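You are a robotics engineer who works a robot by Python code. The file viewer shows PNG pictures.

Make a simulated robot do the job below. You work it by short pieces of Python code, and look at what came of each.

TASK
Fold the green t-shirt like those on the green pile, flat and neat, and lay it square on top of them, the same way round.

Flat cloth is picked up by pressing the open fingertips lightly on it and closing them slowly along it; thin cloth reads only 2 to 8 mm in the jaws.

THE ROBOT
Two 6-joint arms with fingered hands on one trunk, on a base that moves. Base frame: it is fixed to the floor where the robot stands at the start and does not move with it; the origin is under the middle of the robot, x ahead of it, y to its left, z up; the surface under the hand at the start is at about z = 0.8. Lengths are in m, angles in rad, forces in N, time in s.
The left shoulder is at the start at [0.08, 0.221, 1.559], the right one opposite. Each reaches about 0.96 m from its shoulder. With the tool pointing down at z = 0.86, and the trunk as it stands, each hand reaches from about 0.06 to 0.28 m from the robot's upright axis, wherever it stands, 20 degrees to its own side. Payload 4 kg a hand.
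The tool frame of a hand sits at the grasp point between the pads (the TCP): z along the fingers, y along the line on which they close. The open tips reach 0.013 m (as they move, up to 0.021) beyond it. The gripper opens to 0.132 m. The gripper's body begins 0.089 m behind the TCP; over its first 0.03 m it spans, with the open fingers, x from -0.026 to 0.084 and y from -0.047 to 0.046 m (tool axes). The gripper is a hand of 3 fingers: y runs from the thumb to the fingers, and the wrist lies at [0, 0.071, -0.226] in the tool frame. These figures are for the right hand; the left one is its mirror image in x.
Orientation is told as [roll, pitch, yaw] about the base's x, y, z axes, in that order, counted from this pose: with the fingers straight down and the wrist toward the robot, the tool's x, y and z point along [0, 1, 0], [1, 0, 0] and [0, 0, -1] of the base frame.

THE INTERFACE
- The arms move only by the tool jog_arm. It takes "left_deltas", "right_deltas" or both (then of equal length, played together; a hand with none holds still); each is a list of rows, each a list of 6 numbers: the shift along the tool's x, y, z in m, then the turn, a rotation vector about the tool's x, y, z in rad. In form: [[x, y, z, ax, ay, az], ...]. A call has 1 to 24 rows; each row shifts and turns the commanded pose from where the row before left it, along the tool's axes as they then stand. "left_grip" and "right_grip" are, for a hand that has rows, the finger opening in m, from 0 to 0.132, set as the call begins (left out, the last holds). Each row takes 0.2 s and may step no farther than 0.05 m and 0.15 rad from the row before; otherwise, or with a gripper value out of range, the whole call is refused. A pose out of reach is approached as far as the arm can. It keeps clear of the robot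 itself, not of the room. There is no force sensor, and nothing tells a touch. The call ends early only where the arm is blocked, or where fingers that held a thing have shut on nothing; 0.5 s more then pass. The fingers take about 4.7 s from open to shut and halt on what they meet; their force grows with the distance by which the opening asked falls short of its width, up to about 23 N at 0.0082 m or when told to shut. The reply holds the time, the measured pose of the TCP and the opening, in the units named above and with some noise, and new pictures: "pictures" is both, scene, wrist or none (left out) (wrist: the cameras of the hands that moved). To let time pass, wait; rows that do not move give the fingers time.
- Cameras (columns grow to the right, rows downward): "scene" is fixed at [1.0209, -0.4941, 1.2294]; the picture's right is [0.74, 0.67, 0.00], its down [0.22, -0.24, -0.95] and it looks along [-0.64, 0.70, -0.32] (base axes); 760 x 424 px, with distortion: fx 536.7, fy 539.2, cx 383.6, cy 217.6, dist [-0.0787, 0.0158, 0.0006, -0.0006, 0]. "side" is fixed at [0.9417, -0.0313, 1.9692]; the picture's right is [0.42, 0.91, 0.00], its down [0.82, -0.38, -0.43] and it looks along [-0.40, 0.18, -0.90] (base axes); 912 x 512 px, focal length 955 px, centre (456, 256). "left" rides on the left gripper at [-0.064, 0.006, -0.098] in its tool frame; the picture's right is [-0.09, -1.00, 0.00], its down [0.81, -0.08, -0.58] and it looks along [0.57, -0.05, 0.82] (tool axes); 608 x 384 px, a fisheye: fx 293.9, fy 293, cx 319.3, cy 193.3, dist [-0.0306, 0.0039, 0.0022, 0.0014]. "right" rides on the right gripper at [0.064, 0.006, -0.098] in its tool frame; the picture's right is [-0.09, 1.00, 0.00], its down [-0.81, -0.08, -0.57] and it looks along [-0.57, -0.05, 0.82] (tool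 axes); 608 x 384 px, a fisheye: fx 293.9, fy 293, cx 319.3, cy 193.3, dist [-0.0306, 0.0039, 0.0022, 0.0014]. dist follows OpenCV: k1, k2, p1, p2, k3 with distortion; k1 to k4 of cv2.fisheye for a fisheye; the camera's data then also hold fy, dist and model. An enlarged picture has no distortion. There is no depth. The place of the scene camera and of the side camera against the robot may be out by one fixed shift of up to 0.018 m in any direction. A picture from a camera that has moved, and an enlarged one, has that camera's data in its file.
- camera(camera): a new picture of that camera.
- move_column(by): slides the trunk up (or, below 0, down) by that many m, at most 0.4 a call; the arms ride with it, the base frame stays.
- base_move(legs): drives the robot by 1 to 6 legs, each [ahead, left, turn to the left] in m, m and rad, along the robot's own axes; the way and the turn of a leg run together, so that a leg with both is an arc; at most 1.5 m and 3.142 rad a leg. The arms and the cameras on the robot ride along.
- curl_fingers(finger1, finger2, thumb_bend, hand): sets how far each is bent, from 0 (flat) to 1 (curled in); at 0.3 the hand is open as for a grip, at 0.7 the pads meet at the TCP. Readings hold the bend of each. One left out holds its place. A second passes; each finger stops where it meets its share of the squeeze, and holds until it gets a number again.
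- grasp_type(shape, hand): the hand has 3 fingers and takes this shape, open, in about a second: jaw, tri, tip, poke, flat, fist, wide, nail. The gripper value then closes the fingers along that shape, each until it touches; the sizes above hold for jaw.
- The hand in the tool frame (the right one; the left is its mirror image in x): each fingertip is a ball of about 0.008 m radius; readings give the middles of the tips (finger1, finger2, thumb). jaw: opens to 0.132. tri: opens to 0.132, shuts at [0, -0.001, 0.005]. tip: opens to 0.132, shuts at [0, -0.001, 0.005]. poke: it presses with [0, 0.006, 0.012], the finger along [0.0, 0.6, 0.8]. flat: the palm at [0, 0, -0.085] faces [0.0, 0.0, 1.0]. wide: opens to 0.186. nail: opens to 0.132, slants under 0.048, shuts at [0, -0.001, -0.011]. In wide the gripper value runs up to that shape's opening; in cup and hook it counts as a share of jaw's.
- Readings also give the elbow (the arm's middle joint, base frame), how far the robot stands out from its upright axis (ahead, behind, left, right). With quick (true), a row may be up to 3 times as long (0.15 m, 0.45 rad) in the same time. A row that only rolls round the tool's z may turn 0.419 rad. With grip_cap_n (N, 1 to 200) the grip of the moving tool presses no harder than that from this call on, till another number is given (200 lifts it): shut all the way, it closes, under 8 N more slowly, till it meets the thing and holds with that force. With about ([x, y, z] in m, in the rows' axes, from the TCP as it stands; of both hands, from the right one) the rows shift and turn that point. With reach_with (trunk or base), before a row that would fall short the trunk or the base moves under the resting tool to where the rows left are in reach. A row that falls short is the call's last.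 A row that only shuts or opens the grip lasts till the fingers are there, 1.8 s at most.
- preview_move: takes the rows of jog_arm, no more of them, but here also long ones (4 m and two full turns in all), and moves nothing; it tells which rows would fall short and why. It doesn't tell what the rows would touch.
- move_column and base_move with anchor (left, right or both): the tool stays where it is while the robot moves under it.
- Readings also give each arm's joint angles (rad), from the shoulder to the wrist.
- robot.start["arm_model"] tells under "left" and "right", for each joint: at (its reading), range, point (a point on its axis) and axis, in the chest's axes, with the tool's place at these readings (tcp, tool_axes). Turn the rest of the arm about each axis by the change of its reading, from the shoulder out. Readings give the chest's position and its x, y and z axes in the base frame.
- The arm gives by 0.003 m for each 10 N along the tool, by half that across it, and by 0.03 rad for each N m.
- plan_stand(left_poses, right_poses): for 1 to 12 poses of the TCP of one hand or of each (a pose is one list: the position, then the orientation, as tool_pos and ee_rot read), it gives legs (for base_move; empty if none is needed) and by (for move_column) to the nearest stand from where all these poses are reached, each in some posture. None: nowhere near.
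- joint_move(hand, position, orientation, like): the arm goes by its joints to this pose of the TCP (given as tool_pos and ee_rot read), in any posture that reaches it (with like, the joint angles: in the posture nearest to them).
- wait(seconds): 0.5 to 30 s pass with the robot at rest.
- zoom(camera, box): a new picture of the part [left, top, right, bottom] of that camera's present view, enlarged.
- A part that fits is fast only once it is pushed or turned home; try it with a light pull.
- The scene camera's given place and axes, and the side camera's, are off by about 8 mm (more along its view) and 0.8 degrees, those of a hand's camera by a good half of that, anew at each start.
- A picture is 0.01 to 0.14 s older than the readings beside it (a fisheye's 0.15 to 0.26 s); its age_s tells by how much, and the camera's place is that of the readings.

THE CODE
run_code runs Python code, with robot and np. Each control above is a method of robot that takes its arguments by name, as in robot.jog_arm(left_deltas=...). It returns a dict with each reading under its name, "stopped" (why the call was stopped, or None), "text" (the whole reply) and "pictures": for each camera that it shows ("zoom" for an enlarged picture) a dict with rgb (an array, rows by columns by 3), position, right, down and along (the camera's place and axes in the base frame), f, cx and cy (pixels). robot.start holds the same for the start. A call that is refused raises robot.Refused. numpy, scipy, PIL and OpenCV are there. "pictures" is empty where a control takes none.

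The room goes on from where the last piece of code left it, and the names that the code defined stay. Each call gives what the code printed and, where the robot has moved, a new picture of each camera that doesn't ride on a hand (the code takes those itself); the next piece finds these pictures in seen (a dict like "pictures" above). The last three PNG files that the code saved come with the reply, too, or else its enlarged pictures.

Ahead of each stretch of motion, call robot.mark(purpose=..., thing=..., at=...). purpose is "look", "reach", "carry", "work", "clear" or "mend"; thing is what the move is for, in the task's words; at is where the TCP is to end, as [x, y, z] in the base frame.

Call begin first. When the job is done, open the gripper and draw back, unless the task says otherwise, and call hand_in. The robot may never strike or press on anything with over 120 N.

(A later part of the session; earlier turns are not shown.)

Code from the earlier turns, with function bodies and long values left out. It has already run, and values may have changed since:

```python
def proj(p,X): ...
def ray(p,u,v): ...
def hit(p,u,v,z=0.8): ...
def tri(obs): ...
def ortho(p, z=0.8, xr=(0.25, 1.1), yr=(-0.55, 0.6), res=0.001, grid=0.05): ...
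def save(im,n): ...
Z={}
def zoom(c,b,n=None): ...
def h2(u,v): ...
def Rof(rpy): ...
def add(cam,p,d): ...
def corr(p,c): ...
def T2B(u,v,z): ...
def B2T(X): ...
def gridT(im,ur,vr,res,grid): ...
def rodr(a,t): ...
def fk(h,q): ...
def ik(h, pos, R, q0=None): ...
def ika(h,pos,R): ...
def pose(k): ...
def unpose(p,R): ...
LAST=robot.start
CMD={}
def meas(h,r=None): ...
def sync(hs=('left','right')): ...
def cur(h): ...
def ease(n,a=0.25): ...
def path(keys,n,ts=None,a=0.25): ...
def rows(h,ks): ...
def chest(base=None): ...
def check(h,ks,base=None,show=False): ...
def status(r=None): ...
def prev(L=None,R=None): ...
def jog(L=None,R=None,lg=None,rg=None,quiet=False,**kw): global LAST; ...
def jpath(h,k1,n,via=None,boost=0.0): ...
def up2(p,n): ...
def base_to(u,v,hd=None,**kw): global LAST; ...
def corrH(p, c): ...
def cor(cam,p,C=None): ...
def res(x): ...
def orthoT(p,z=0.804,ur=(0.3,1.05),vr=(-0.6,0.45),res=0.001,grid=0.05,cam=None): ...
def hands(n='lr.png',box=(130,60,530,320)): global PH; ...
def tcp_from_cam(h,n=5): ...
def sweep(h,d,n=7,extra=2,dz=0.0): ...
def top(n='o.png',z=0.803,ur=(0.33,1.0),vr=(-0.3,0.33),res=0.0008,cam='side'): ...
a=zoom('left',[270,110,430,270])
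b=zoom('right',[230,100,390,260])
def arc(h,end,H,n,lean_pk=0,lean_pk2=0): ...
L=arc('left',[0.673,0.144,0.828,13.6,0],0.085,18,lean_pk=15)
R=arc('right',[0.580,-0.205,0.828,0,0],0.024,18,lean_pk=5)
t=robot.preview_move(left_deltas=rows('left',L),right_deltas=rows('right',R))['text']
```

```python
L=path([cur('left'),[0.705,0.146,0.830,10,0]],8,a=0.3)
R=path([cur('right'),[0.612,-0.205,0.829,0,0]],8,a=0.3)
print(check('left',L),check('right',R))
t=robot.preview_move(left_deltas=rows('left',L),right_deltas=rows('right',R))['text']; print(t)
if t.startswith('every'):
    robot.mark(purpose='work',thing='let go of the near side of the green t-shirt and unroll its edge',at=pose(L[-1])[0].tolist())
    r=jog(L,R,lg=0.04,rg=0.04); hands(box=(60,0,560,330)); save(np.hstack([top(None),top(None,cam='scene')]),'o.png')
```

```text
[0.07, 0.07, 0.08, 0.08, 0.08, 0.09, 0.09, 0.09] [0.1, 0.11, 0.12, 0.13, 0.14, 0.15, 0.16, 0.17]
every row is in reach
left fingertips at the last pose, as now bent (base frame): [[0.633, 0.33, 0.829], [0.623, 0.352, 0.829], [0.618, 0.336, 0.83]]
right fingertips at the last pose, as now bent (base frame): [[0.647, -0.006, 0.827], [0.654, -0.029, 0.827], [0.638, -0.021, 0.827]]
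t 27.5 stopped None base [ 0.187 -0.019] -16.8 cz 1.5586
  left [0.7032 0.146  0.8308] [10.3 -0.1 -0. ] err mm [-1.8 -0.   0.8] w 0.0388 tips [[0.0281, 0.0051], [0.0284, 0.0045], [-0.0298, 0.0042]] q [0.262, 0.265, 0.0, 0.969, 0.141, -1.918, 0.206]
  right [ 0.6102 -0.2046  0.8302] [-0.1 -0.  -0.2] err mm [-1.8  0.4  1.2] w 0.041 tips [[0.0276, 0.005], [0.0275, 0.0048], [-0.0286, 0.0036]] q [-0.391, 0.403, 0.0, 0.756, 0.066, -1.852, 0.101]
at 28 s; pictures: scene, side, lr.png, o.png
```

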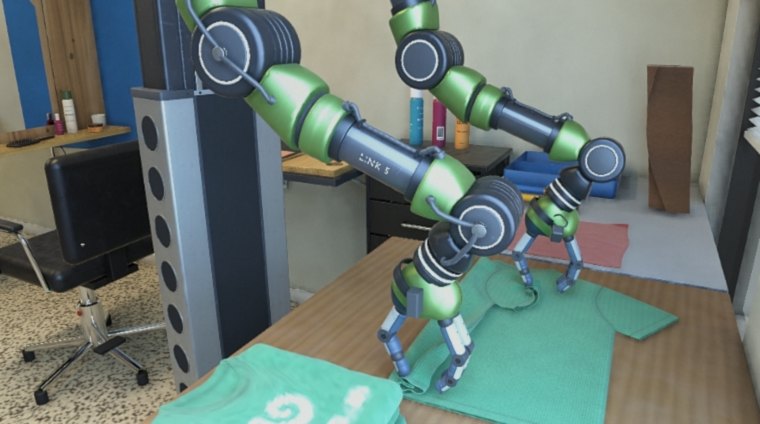

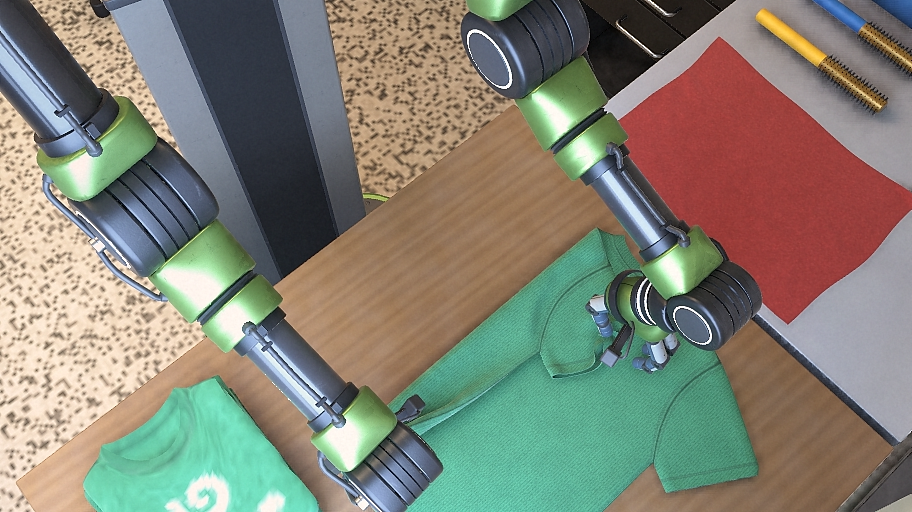

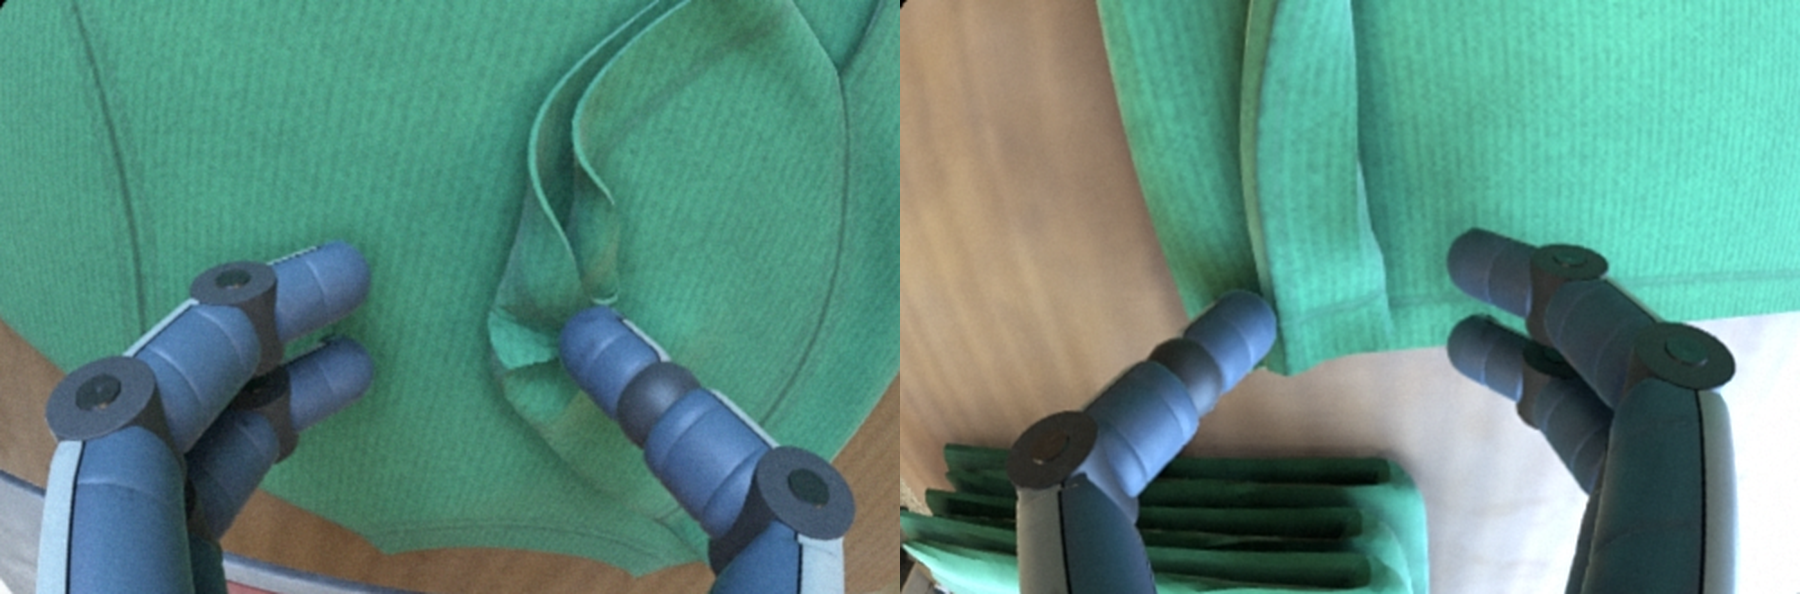

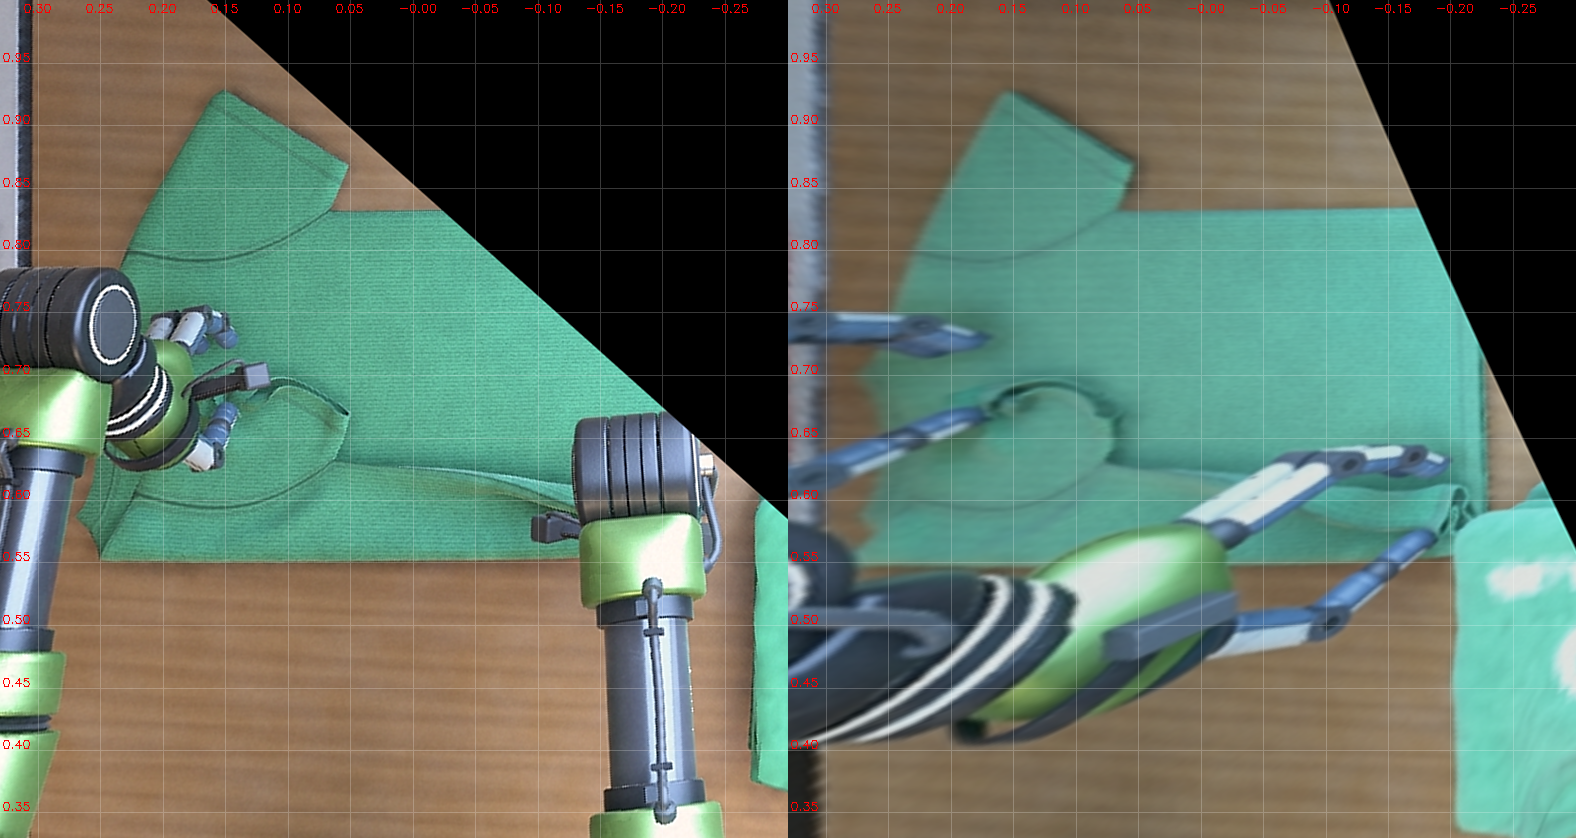

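```python
zoom('scene',[370,330,490,410],'a'); zoom('scene',[470,250,590,330],'b')
print(B2T(hit(cor('scene',Z['a']),380,211,0.81)))
```

```text
[ 0.6055 -0.1678  0.81  ]
at 28 s; pictures: z_a.png, z_b.png
```

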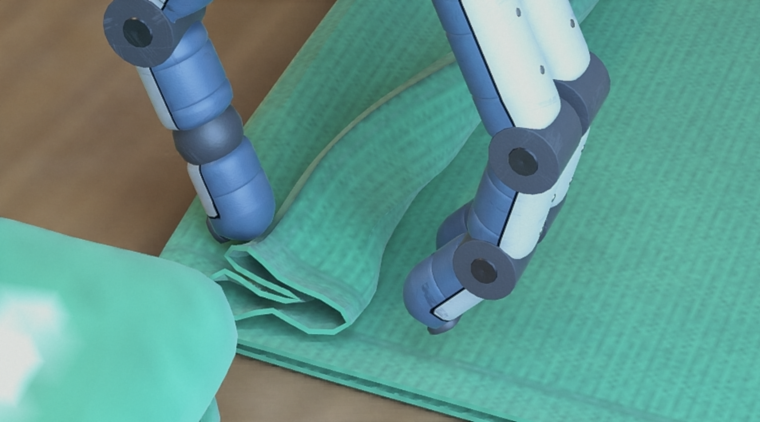

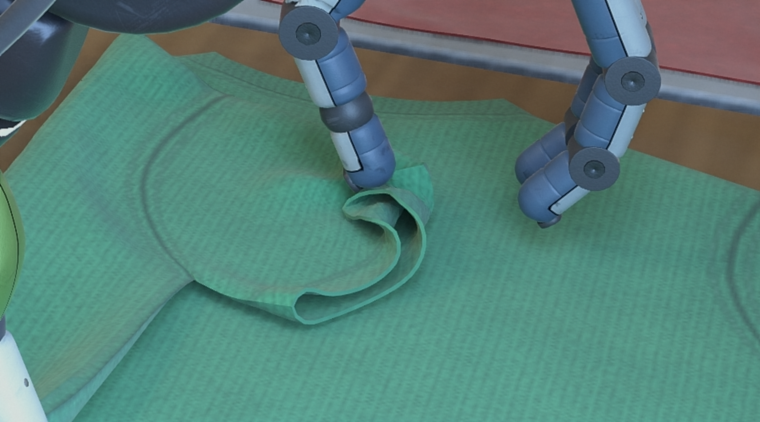

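```python
p=cor('left',Z['l1']); q=cor('right',Z['r1'])
print(tri([(p,437,196),(q,692-608,100)]),tri([(p,528,46),(q,733-608,221)]))
for B in [(0.29,-0.02,-9,1.50),(0.29,-0.02,-9,1.51),(0.285,-0.03,-8,1.495)]:
  print(B,check('left',[[0.885,0.142,0.815,13.6],[0.868,0.138,0.815,13.6],[0.75,0.14,0.91,0,20],[0.627,0.14,0.832,-13.6,0],[0.627,0.14,0.832,-13.6,5],[0.56,0.14,0.83,-13.6,4]],B),
   check('right',[[0.808,-0.206,0.815,0],[0.79,-0.206,0.815,0],[0.755,-0.206,0.85,0,5],[0.722,-0.206,0.828,0],[0.66,-0.206,0.826,0]],B))
```

```text
(array([-0.0559,  0.1313,  0.2576]), [array([-3.,  1.]), array([-3.8,  0.3])]) (array([-0.0689, -0.1335,  0.2486]), [array([-4.7,  3.1]), array([-2. ,  0.6])])
(0.29, -0.02, -9, 1.5) [0.06, 0.13, -0.09, -0.18, -0.1, -0.07] [0.09, 0.08, -0.09, -0.11, -0.15]
(0.29, -0.02, -9, 1.51) [-0.01, 0.12, -0.07, -0.15, -0.08, -0.04] [0.03, 0.13, -0.06, -0.07, -0.12]
(0.285, -0.03, -8, 1.495) [0.03, 0.13, -0.11, -0.2, -0.12, -0.09] [0.11, 0.06, -0.11, -0.12, -0.16]
at 28 s; pictures: none, as the robot has not moved
```

```python
B2=(0.295,-0.055,-9,1.50)
print(check('left',[[0.885,0.142,0.815,13.6]],B2),check('right',[[0.808,-0.206,0.815,0]],B2))
L=path([cur('left'),[0.709,0.146,0.8245,10,0]],3,a=0.5)
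R=path([cur('right'),[0.613,-0.205,0.8245,0,0]],3,a=0.5)
print(check('left',L),check('right',R))
t=robot.preview_move(left_deltas=rows('left',L),right_deltas=rows('right',R))['text']; print(t)
if t.startswith('every'):
    robot.mark(purpose='work',thing='wipe the near flap of the green t-shirt flat',at=T2B(0.79,0.18,0.825).tolist())
    r=jog(L,R)
    r=base_to(0.295,-0.055,-9)
    hands(box=(60,0,560,330)); save(np.hstack([top(None),top(None,cam='scene')]),'o.png')
```

```text
[0.1] [0.1]
[0.1, 0.11, 0.12] [0.17, 0.18, 0.19]
every row is in reach
left fingertips at the last pose, as now bent (base frame): [[0.665, 0.346, 0.821], [0.654, 0.368, 0.821], [0.609, 0.331, 0.821]]
right fingertips at the last pose, as now bent (base frame): [[0.668, 0.0, 0.821], [0.675, -0.023, 0.821], [0.616, -0.028, 0.822]]
t 28.7 stopped None base [ 0.188 -0.019] -16.8 cz 1.5586
  left [0.7072 0.146  0.8255] [10.3 -0.1 -0. ] err mm [-1.8  0.   1. ] w 0.0388 tips [[0.0281, 0.0051], [0.0284, 0.0045], [-0.0298, 0.0042]] q [0.262, 0.288, 0.0, 0.918, 0.14, -1.892, 0.202]
  right [ 0.611  -0.205   0.8258] [-0.1 -0.  -0.2] err mm [-2.   0.   1.3] w 0.041 tips [[0.0276, 0.005], [0.0275, 0.0048], [-0.0286, 0.0036]] q [-0.389, 0.419, 0.0, 0.716, 0.065, -1.827, 0.098]
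leg [ 0.113 -0.011  0.136]
t 34.6 stopped None base [ 0.296 -0.055] -8.5 cz 1.5586
  left [0.7868 0.1804 0.8264] [18.2  0.  -0.1] err mm [0. 0. 0.] w 0.0388 tips [[0.0281, 0.0051], [0.0284, 0.0045], [-0.0298, 0.0042]] q [0.262, 0.286, 0.0, 0.922, 0.14, -1.892, 0.202]
  right [ 0.7402 -0.1805  0.8265] [ 7.9  0.1 -0.2] err mm [0. 0. 0.] w 0.041 tips [[0.0276, 0.005], [0.0275, 0.0048], [-0.0286, 0.0036]] q [-0.391, 0.417, 0.0, 0.719, 0.065, -1.829, 0.098]
at 35 s; pictures: scene, side, lr.png, o.png
```

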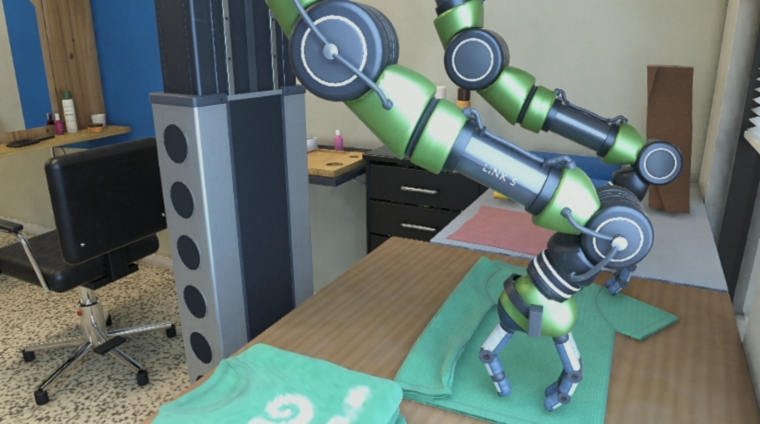

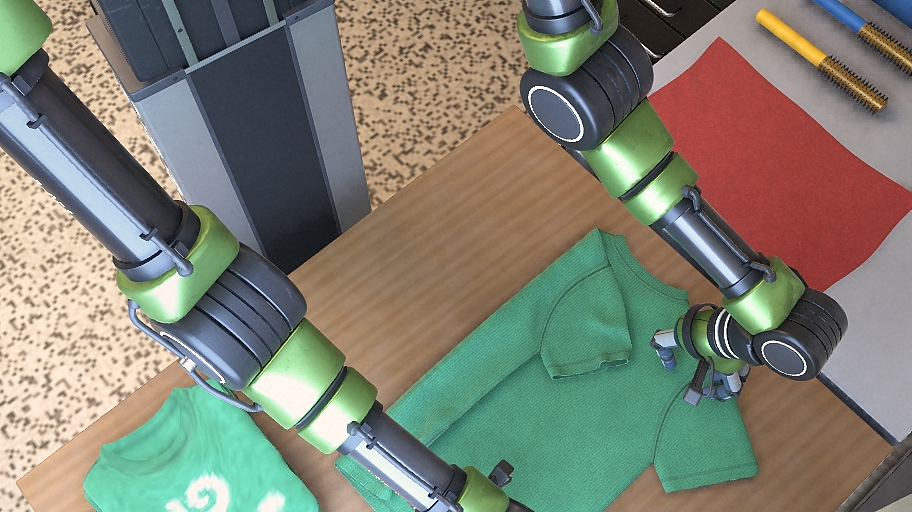

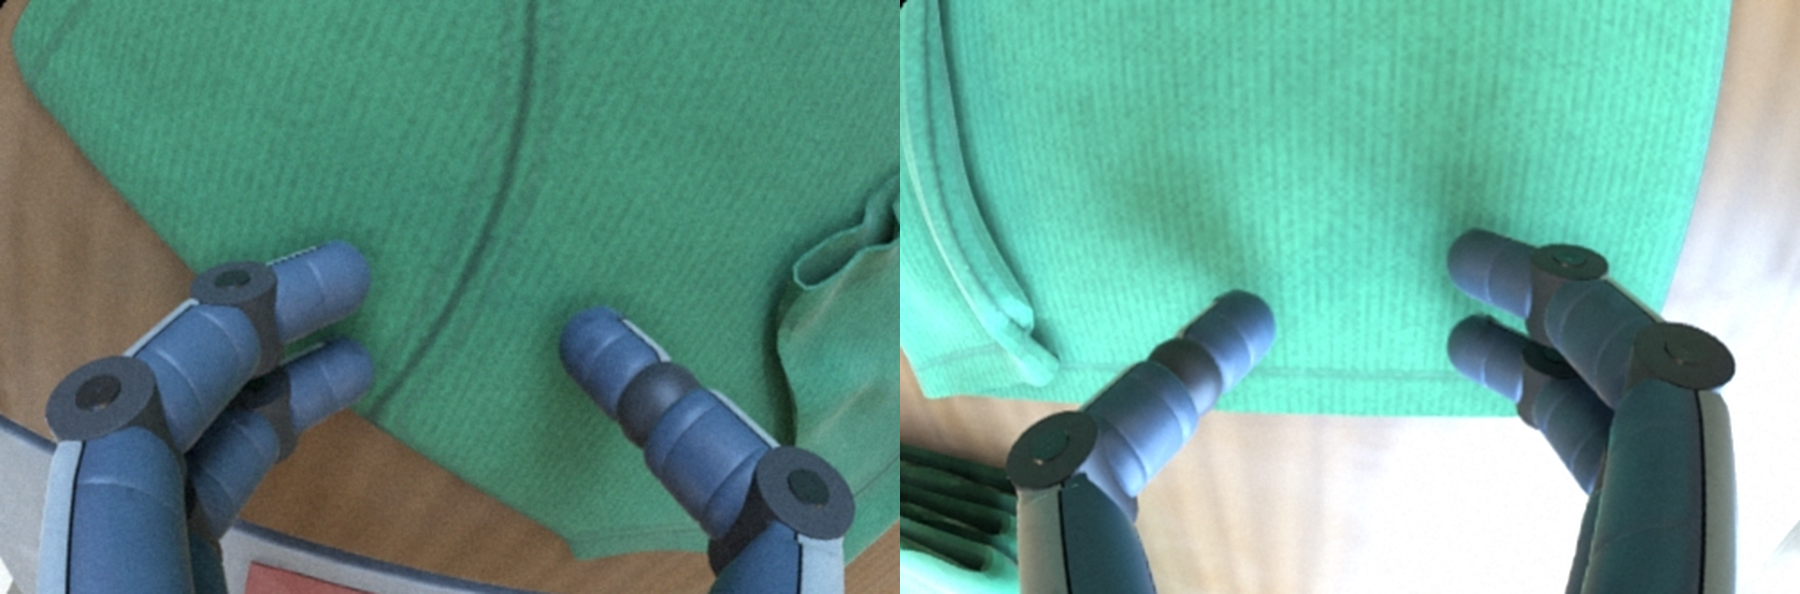

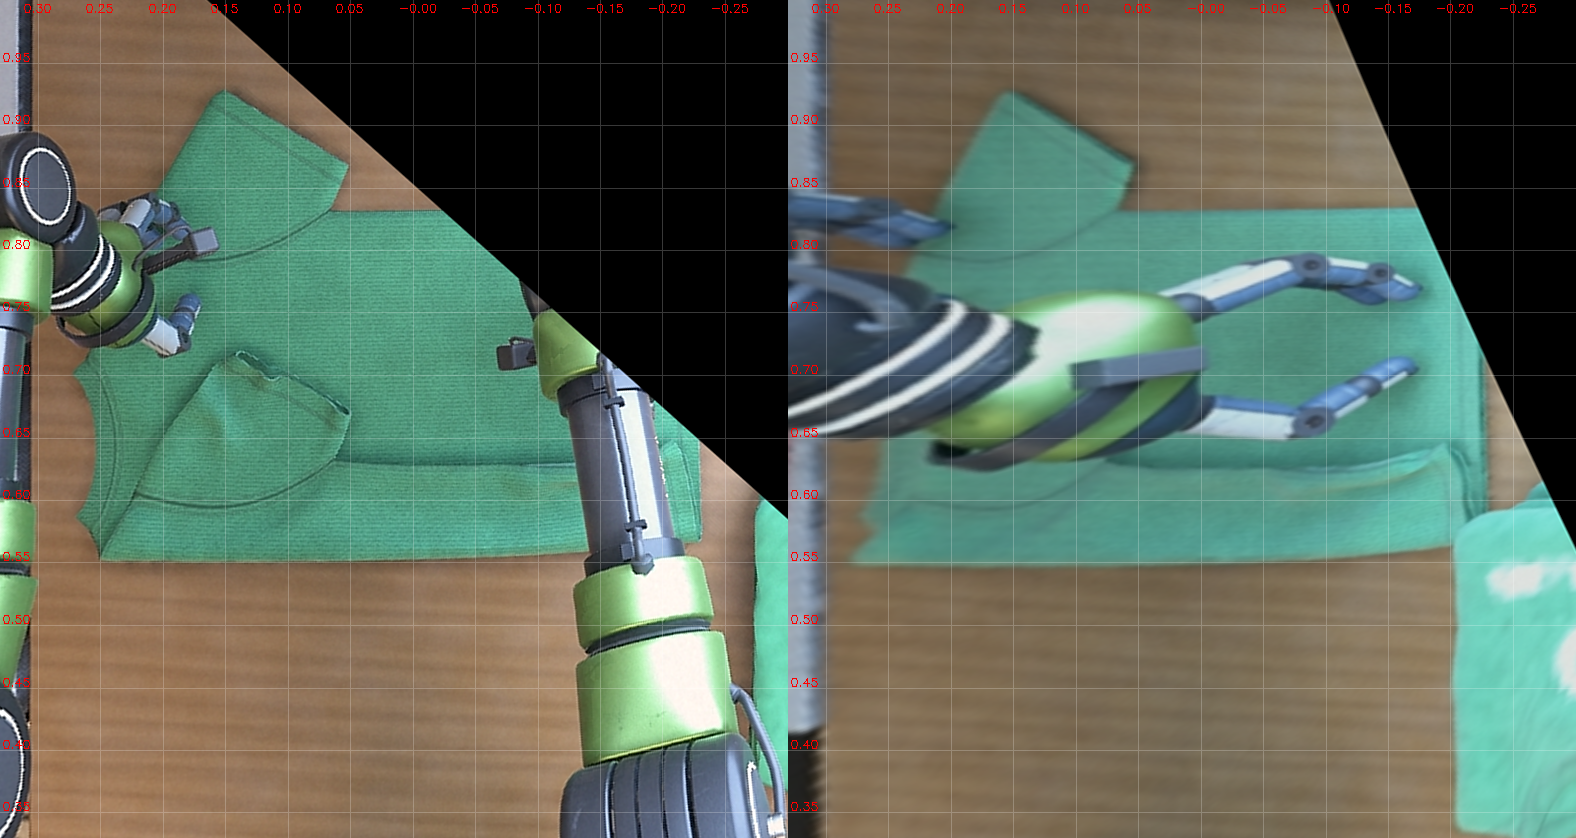

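```python
zoom('scene',[380,330,500,410],'a'); zoom('side',[520,280,680,400],'b'); zoom('right',[0,0,260,260],'c')
```

```text
at 35 s; pictures: z_a.png, z_b.png, z_c.png
```

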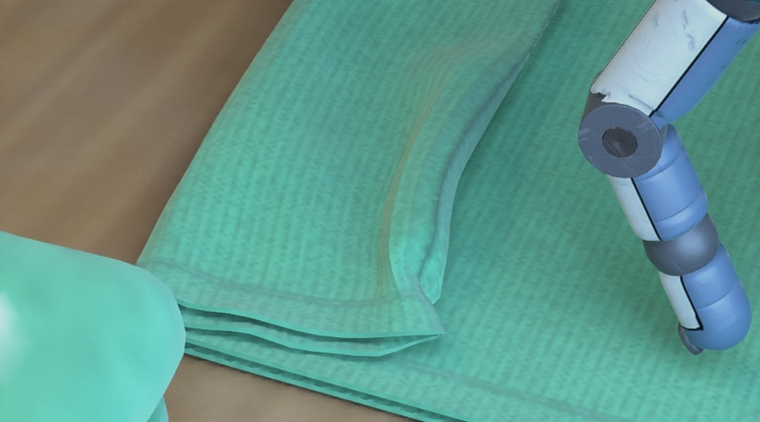

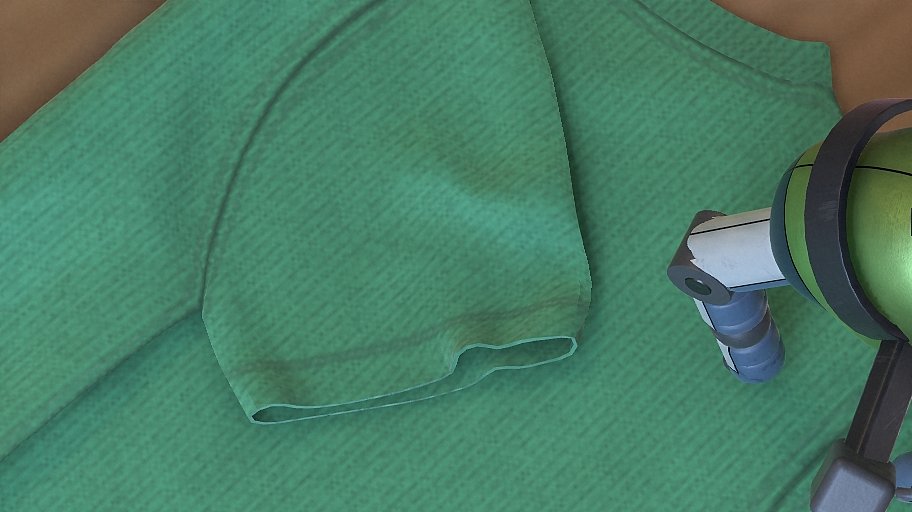

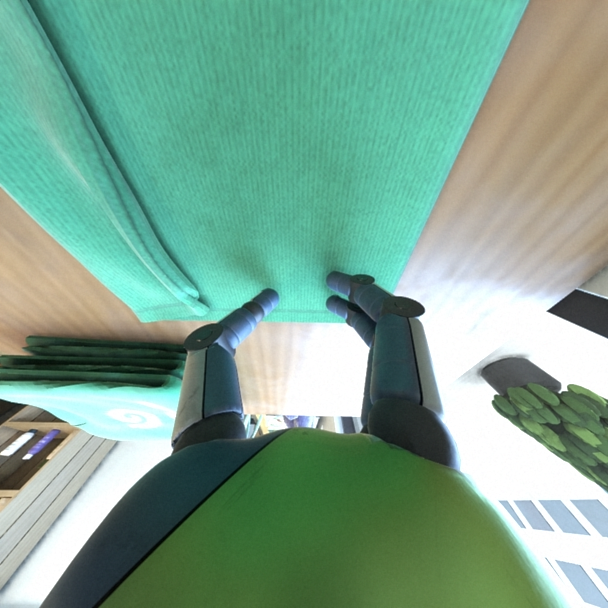

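```python
pr=cor('right',PH['right'])
save(orthoT(pr,ur=(0.52,0.9),vr=(-0.3,-0.05),res=0.0005,grid=0.02),'o2.png')
dz=0.056
kl=np.array([0.888,0.1426,0.8215+dz,13.6,0,0]); kr=np.array([0.808,-0.207,0.8215+dz,0,0,0])
L=path([cur('left'),kl],9,a=0.4); R=path([cur('right'),kr],9,a=0.4)
print(check('left',L),check('right',R))
t=robot.preview_move(left_deltas=rows('left',L),right_deltas=rows('right',R))['text']; print(t)
```

```text
[0.11, 0.11, 0.11, 0.11, 0.12, 0.13, 0.13, 0.09, 0.08] [0.17, 0.17, 0.16, 0.15, 0.14, 0.13, 0.13, 0.13, 0.13]
every row is in reach
left fingertips at the last pose, as now bent (base frame): [[0.84, 0.397, 0.871], [0.828, 0.418, 0.871], [0.785, 0.379, 0.871]]
right fingertips at the last pose, as now bent (base frame): [[0.858, 0.055, 0.872], [0.865, 0.032, 0.872], [0.807, 0.027, 0.873]]
at 35 s; pictures: scene, side, o2.png
```

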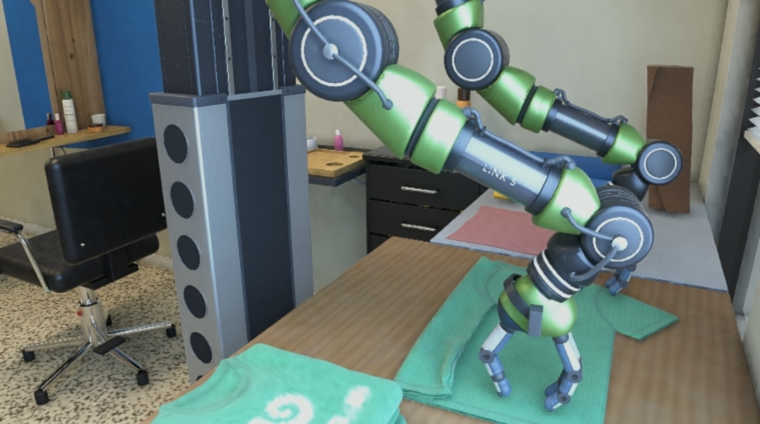

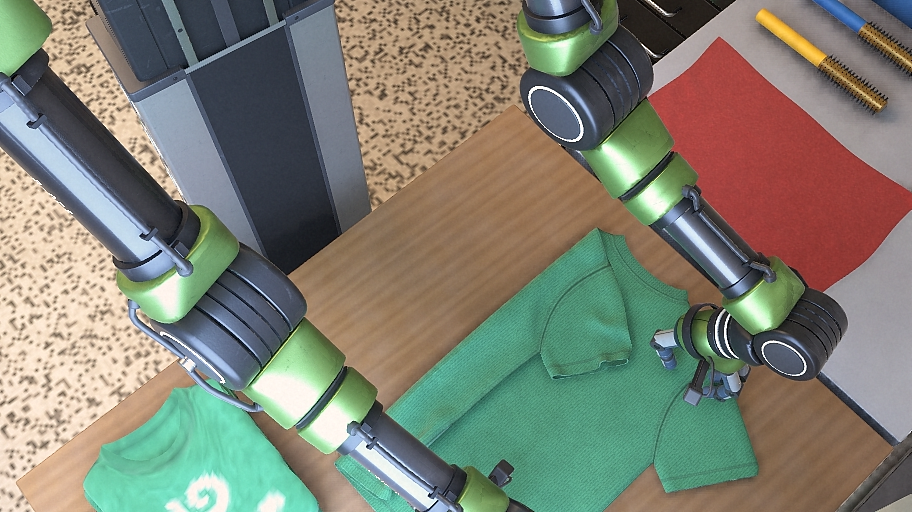

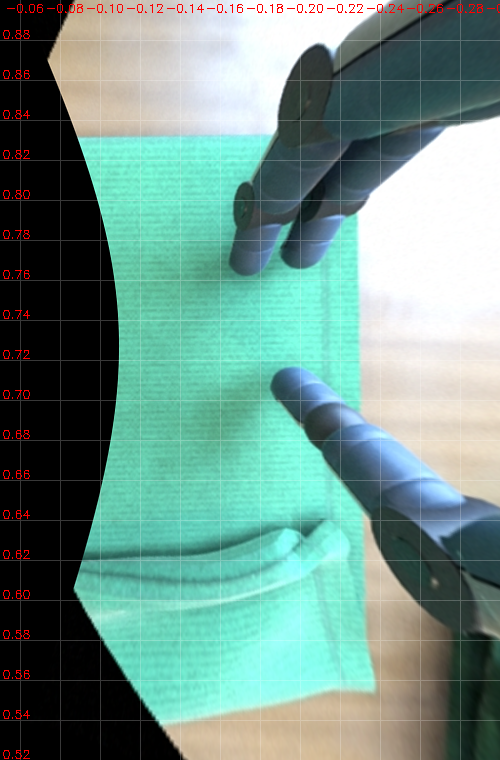

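```python
def column(by,**kw):
    global LAST
    LAST=r=robot.move_column(by=by,**kw)
    if r['stopped']: print(r['text'][:500])
    sync(); status(); return r
kr[0]=0.8065; kr[1]=-0.208
R=path([cur('right'),kr],9,a=0.4)
robot.mark(purpose='reach',thing='far sleeve and far hem corner of the green t-shirt',at=T2B(0.888,0.1426,0.814).tolist())
r=jog(L,R,lg=0.036,rg=0.036)
r=column(-0.056)
L=path([cur('left'),[0.888,0.1426,0.8135,13.6,0]],3,a=0.5); R=path([cur('right'),[0.8065,-0.208,0.8135,0,0]],3,a=0.5)
print(check('left',L),check('right',R))
t=robot.preview_move(left_deltas=rows('left',L),right_deltas=rows('right',R))['text']; print(t)
if t.startswith('every'):
    r=jog(L,R); hands()
```

```text
t 37.7 stopped None base [ 0.296 -0.055] -8.5 cz 1.5586
  left [0.8892 0.1424 0.8765] [13.9 -0.2  0.2] err mm [ 1.2 -0.2 -1. ] w 0.0364 tips [[0.026, 0.0047], [0.0265, 0.0049], [-0.0274, 0.004]] q [0.162, 0.621, 0.0, 0.536, 0.15, -1.84, 0.218]
  right [ 0.8075 -0.2079  0.877 ] [0.1 0.1 0. ] err mm [ 1.   0.1 -0.5] w 0.0348 tips [[0.0264, 0.0048], [0.0266, 0.005], [-0.0269, 0.0048]] q [-0.293, 0.562, 0.0, 0.648, 0.096, -1.895, 0.14]
t 39.1 stopped None base [ 0.296 -0.055] -8.5 cz 1.5028
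  left [0.8886 0.142  0.821 ] [13.9 -0.2  0.2] err mm [0. 0. 0.] w 0.0364 tips [[0.026, 0.0047], [0.0265, 0.0049], [-0.0274, 0.004]] q [0.161, 0.621, 0.0, 0.539, 0.15, -1.841, 0.22]
  right [ 0.8071 -0.2084  0.8208] [ 0.1 -0.   0. ] err mm [0. 0. 0.] w 0.0348 tips [[0.0264, 0.0048], [0.0266, 0.005], [-0.0269, 0.0048]] q [-0.293, 0.565, 0.0, 0.637, 0.094, -1.892, 0.14]
[0.08, 0.06, 0.05] [0.13, 0.12, 0.11]
every row is in reach
left fingertips at the last pose, as now bent (base frame): [[0.838, 0.396, 0.808], [0.826, 0.417, 0.808], [0.786, 0.38, 0.809]]
right fingertips at the last pose, as now bent (base frame): [[0.854, 0.053, 0.808], [0.861, 0.03, 0.808], [0.807, 0.027, 0.81]]
t 40.2 stopped None base [ 0.296 -0.055] -8.5 cz 1.5029
  left [0.8899 0.1428 0.8156] [13.4 -0.1  0.1] err mm [1.9 0.2 2.1] w 0.0374 tips [[0.0255, 0.0045], [0.0265, 0.0049], [-0.0289, 0.0035]] q [0.162, 0.67, 0.0, 0.426, 0.143, -1.78, 0.201]
  right [ 0.8072 -0.2079  0.8159] [ 0.1  0.1 -0.1] err mm [0.7 0.1 2.4] w 0.0354 tips [[0.0264, 0.0048], [0.0266, 0.005], [-0.0269, 0.0048]] q [-0.293, 0.585, 0.0, 0.586, 0.094, -1.859, 0.138]
at 40 s; pictures: scene, side, lr.png
```

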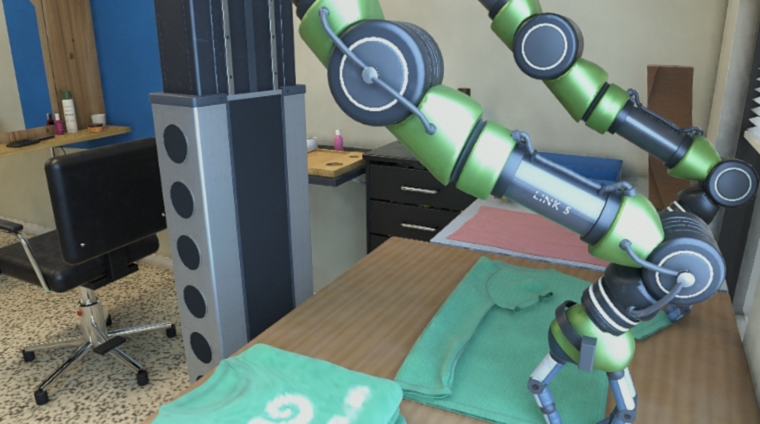

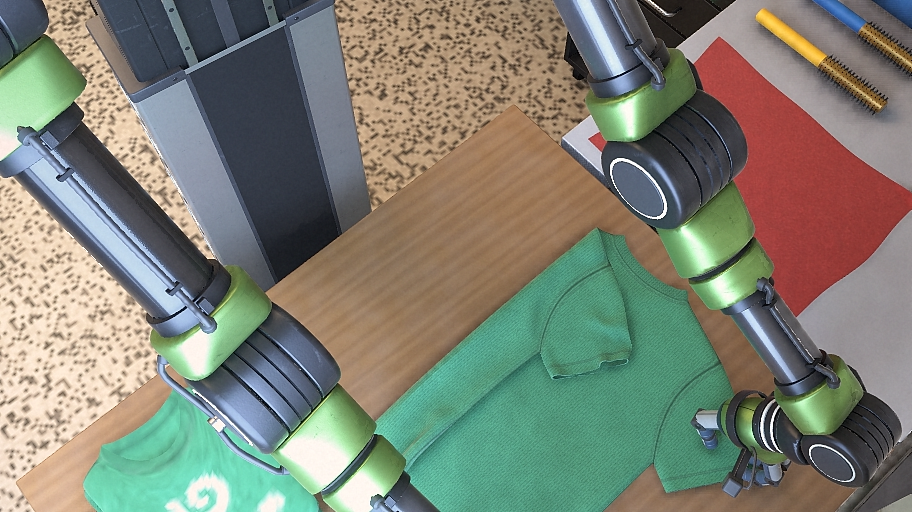

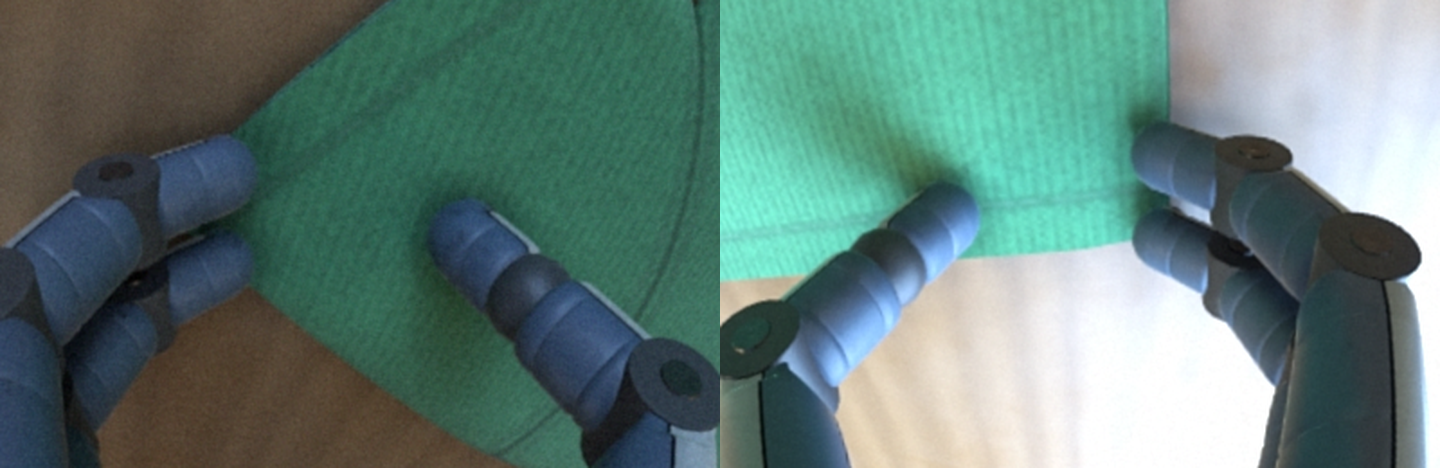

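```python
robot.mark(purpose='reach',thing='pinch the far sleeve and hem corner of the green t-shirt',at=T2B(0.871,0.138,0.814).tolist())
r=jog(sweep('left',-0.018,5,3,0.0005),sweep('right',-0.018,5,3,0.0005),lg=0,rg=0,grip_cap_n=12)
a=zoom('left',[250,100,430,280]); b=zoom('right',[230,100,410,280]); save(np.hstack([a['rgb'],b['rgb']]),'lr.png')
save(np.hstack([top(None),top(None,cam='scene')]),'o.png')
```

```text
t 42.5 stopped None base [ 0.296 -0.055] -8.5 cz 1.5028
  left [0.8723 0.1388 0.8171] [13.4  0.1  0. ] err mm [1.7 0.4 3.1] w 0.0 tips [[0.0061, 0.0054], [0.0047, 0.0067], [-0.0091, 0.0055]] q [0.155, 0.531, 0.0, 0.686, 0.152, -1.894, 0.225]
  right [ 0.7899 -0.2079  0.8172] [0.1 0.2 0. ] err mm [1.4 0.1 3.2] w 0.0 tips [[0.0067, 0.0061], [0.0059, 0.0064], [-0.0104, 0.0045]] q [-0.298, 0.487, 0.0, 0.761, 0.099, -1.932, 0.148]
at 43 s; pictures: scene, side, lr.png, o.png
```

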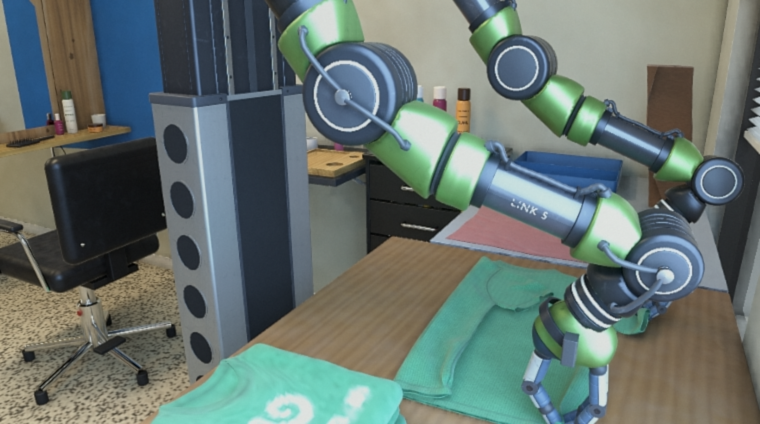

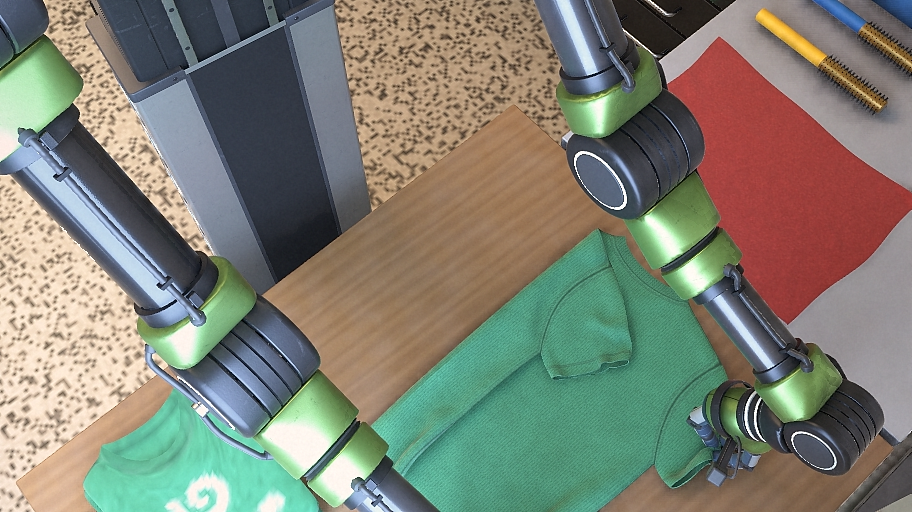

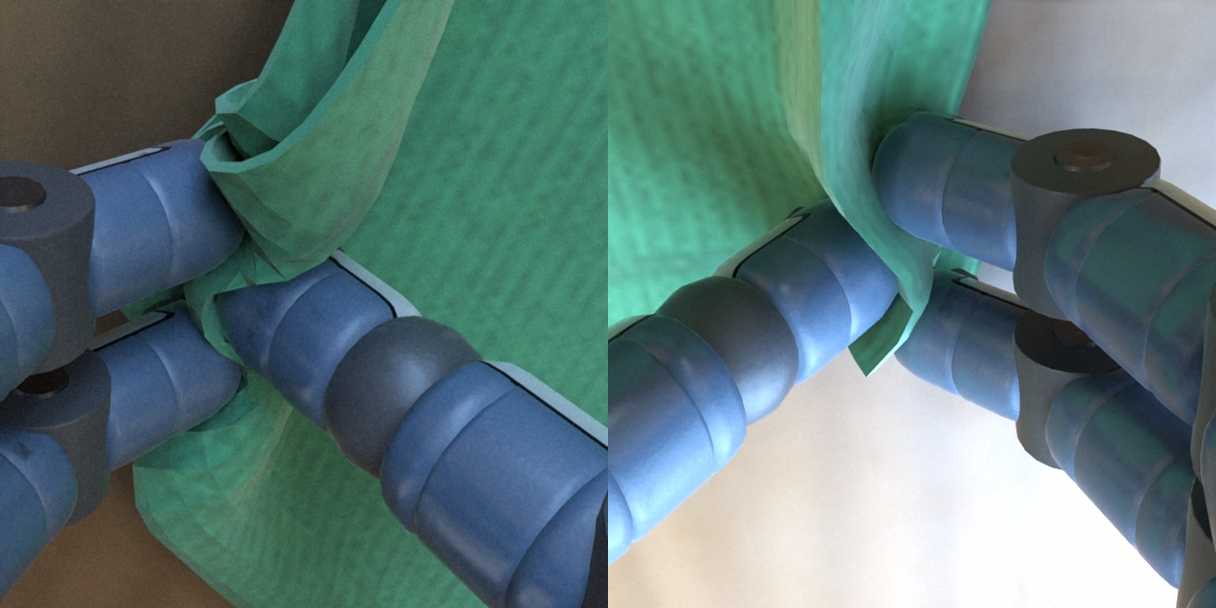

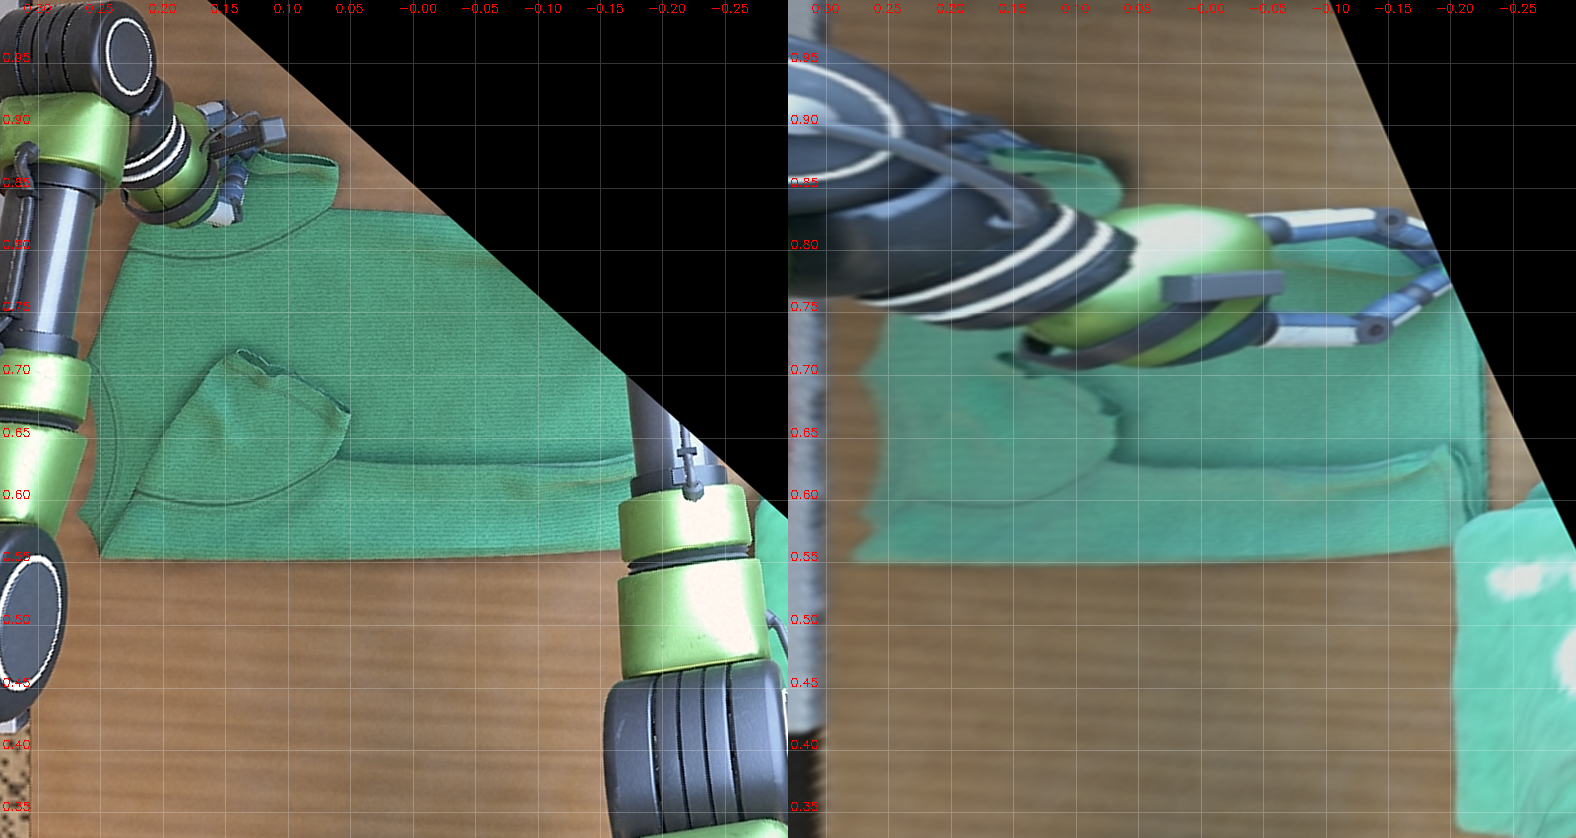

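```python
def half_arcs(h,end,H,n,lean_pk):
    k0=cur(h); k1=np.array(list(end)+[0]*(6-len(end)),float); out=[]
    for s in np.r_[ease(n,0.35)/2,0.5+ease(n,0.35)/2]:
        th=np.pi*s; c=(1-np.cos(th))/2; c=0.8*c+0.2*s
        k=k0+(k1-k0)*c; k[2]+=H*np.sin(th); k[4]+=lean_pk*np.sin(th); out.append(k)
    return np.array(out)
La=half_arcs('left',[0.646,0.140,0.836,-13.6,0],0.078,9,22)
Ra=half_arcs('right',[0.740,-0.208,0.829,0,0],0.022,9,11)
Bh=(0.296,-0.055,-8.5,1.573)
print(check('left',La[:9]),check('right',Ra[:9])); print(check('left',La[8:],Bh),check('right',Ra[8:],Bh))
t=robot.preview_move(left_deltas=rows('left',La[:9]),right_deltas=rows('right',Ra[:9]))['text']; print(t)
```

```text
[0.1, 0.05, 0.01, -0.01, -0.02, -0.02, -0.03, -0.03, -0.03] [0.08, 0.06, 0.05, 0.04, 0.03, 0.03, 0.02, 0.02, 0.01]
[0.17, 0.17, 0.16, 0.15, 0.13, 0.1, 0.07, 0.05, 0.03, 0.03] [0.25, 0.25, 0.24, 0.23, 0.21, 0.2, 0.19, 0.2, 0.21, 0.2]
left hand would fall short: row 6, 8 (row 6: joint 5 at its end (1 is at the shoulder); short by 0.026 m and 0.052 rad; the last pose is in reach with the trunk moved by 0.05 m; with reach_with the robot looks for a place from which the rows are in reach)
left fingertips at the last pose, as now bent (base frame): [[0.697, 0.344, 0.899], [0.689, 0.367, 0.898], [0.682, 0.352, 0.895]]
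right fingertips at the last pose, as now bent (base frame): [[0.796, 0.036, 0.839], [0.801, 0.013, 0.839], [0.784, 0.02, 0.838]]
at 43 s; pictures: scene, side
```

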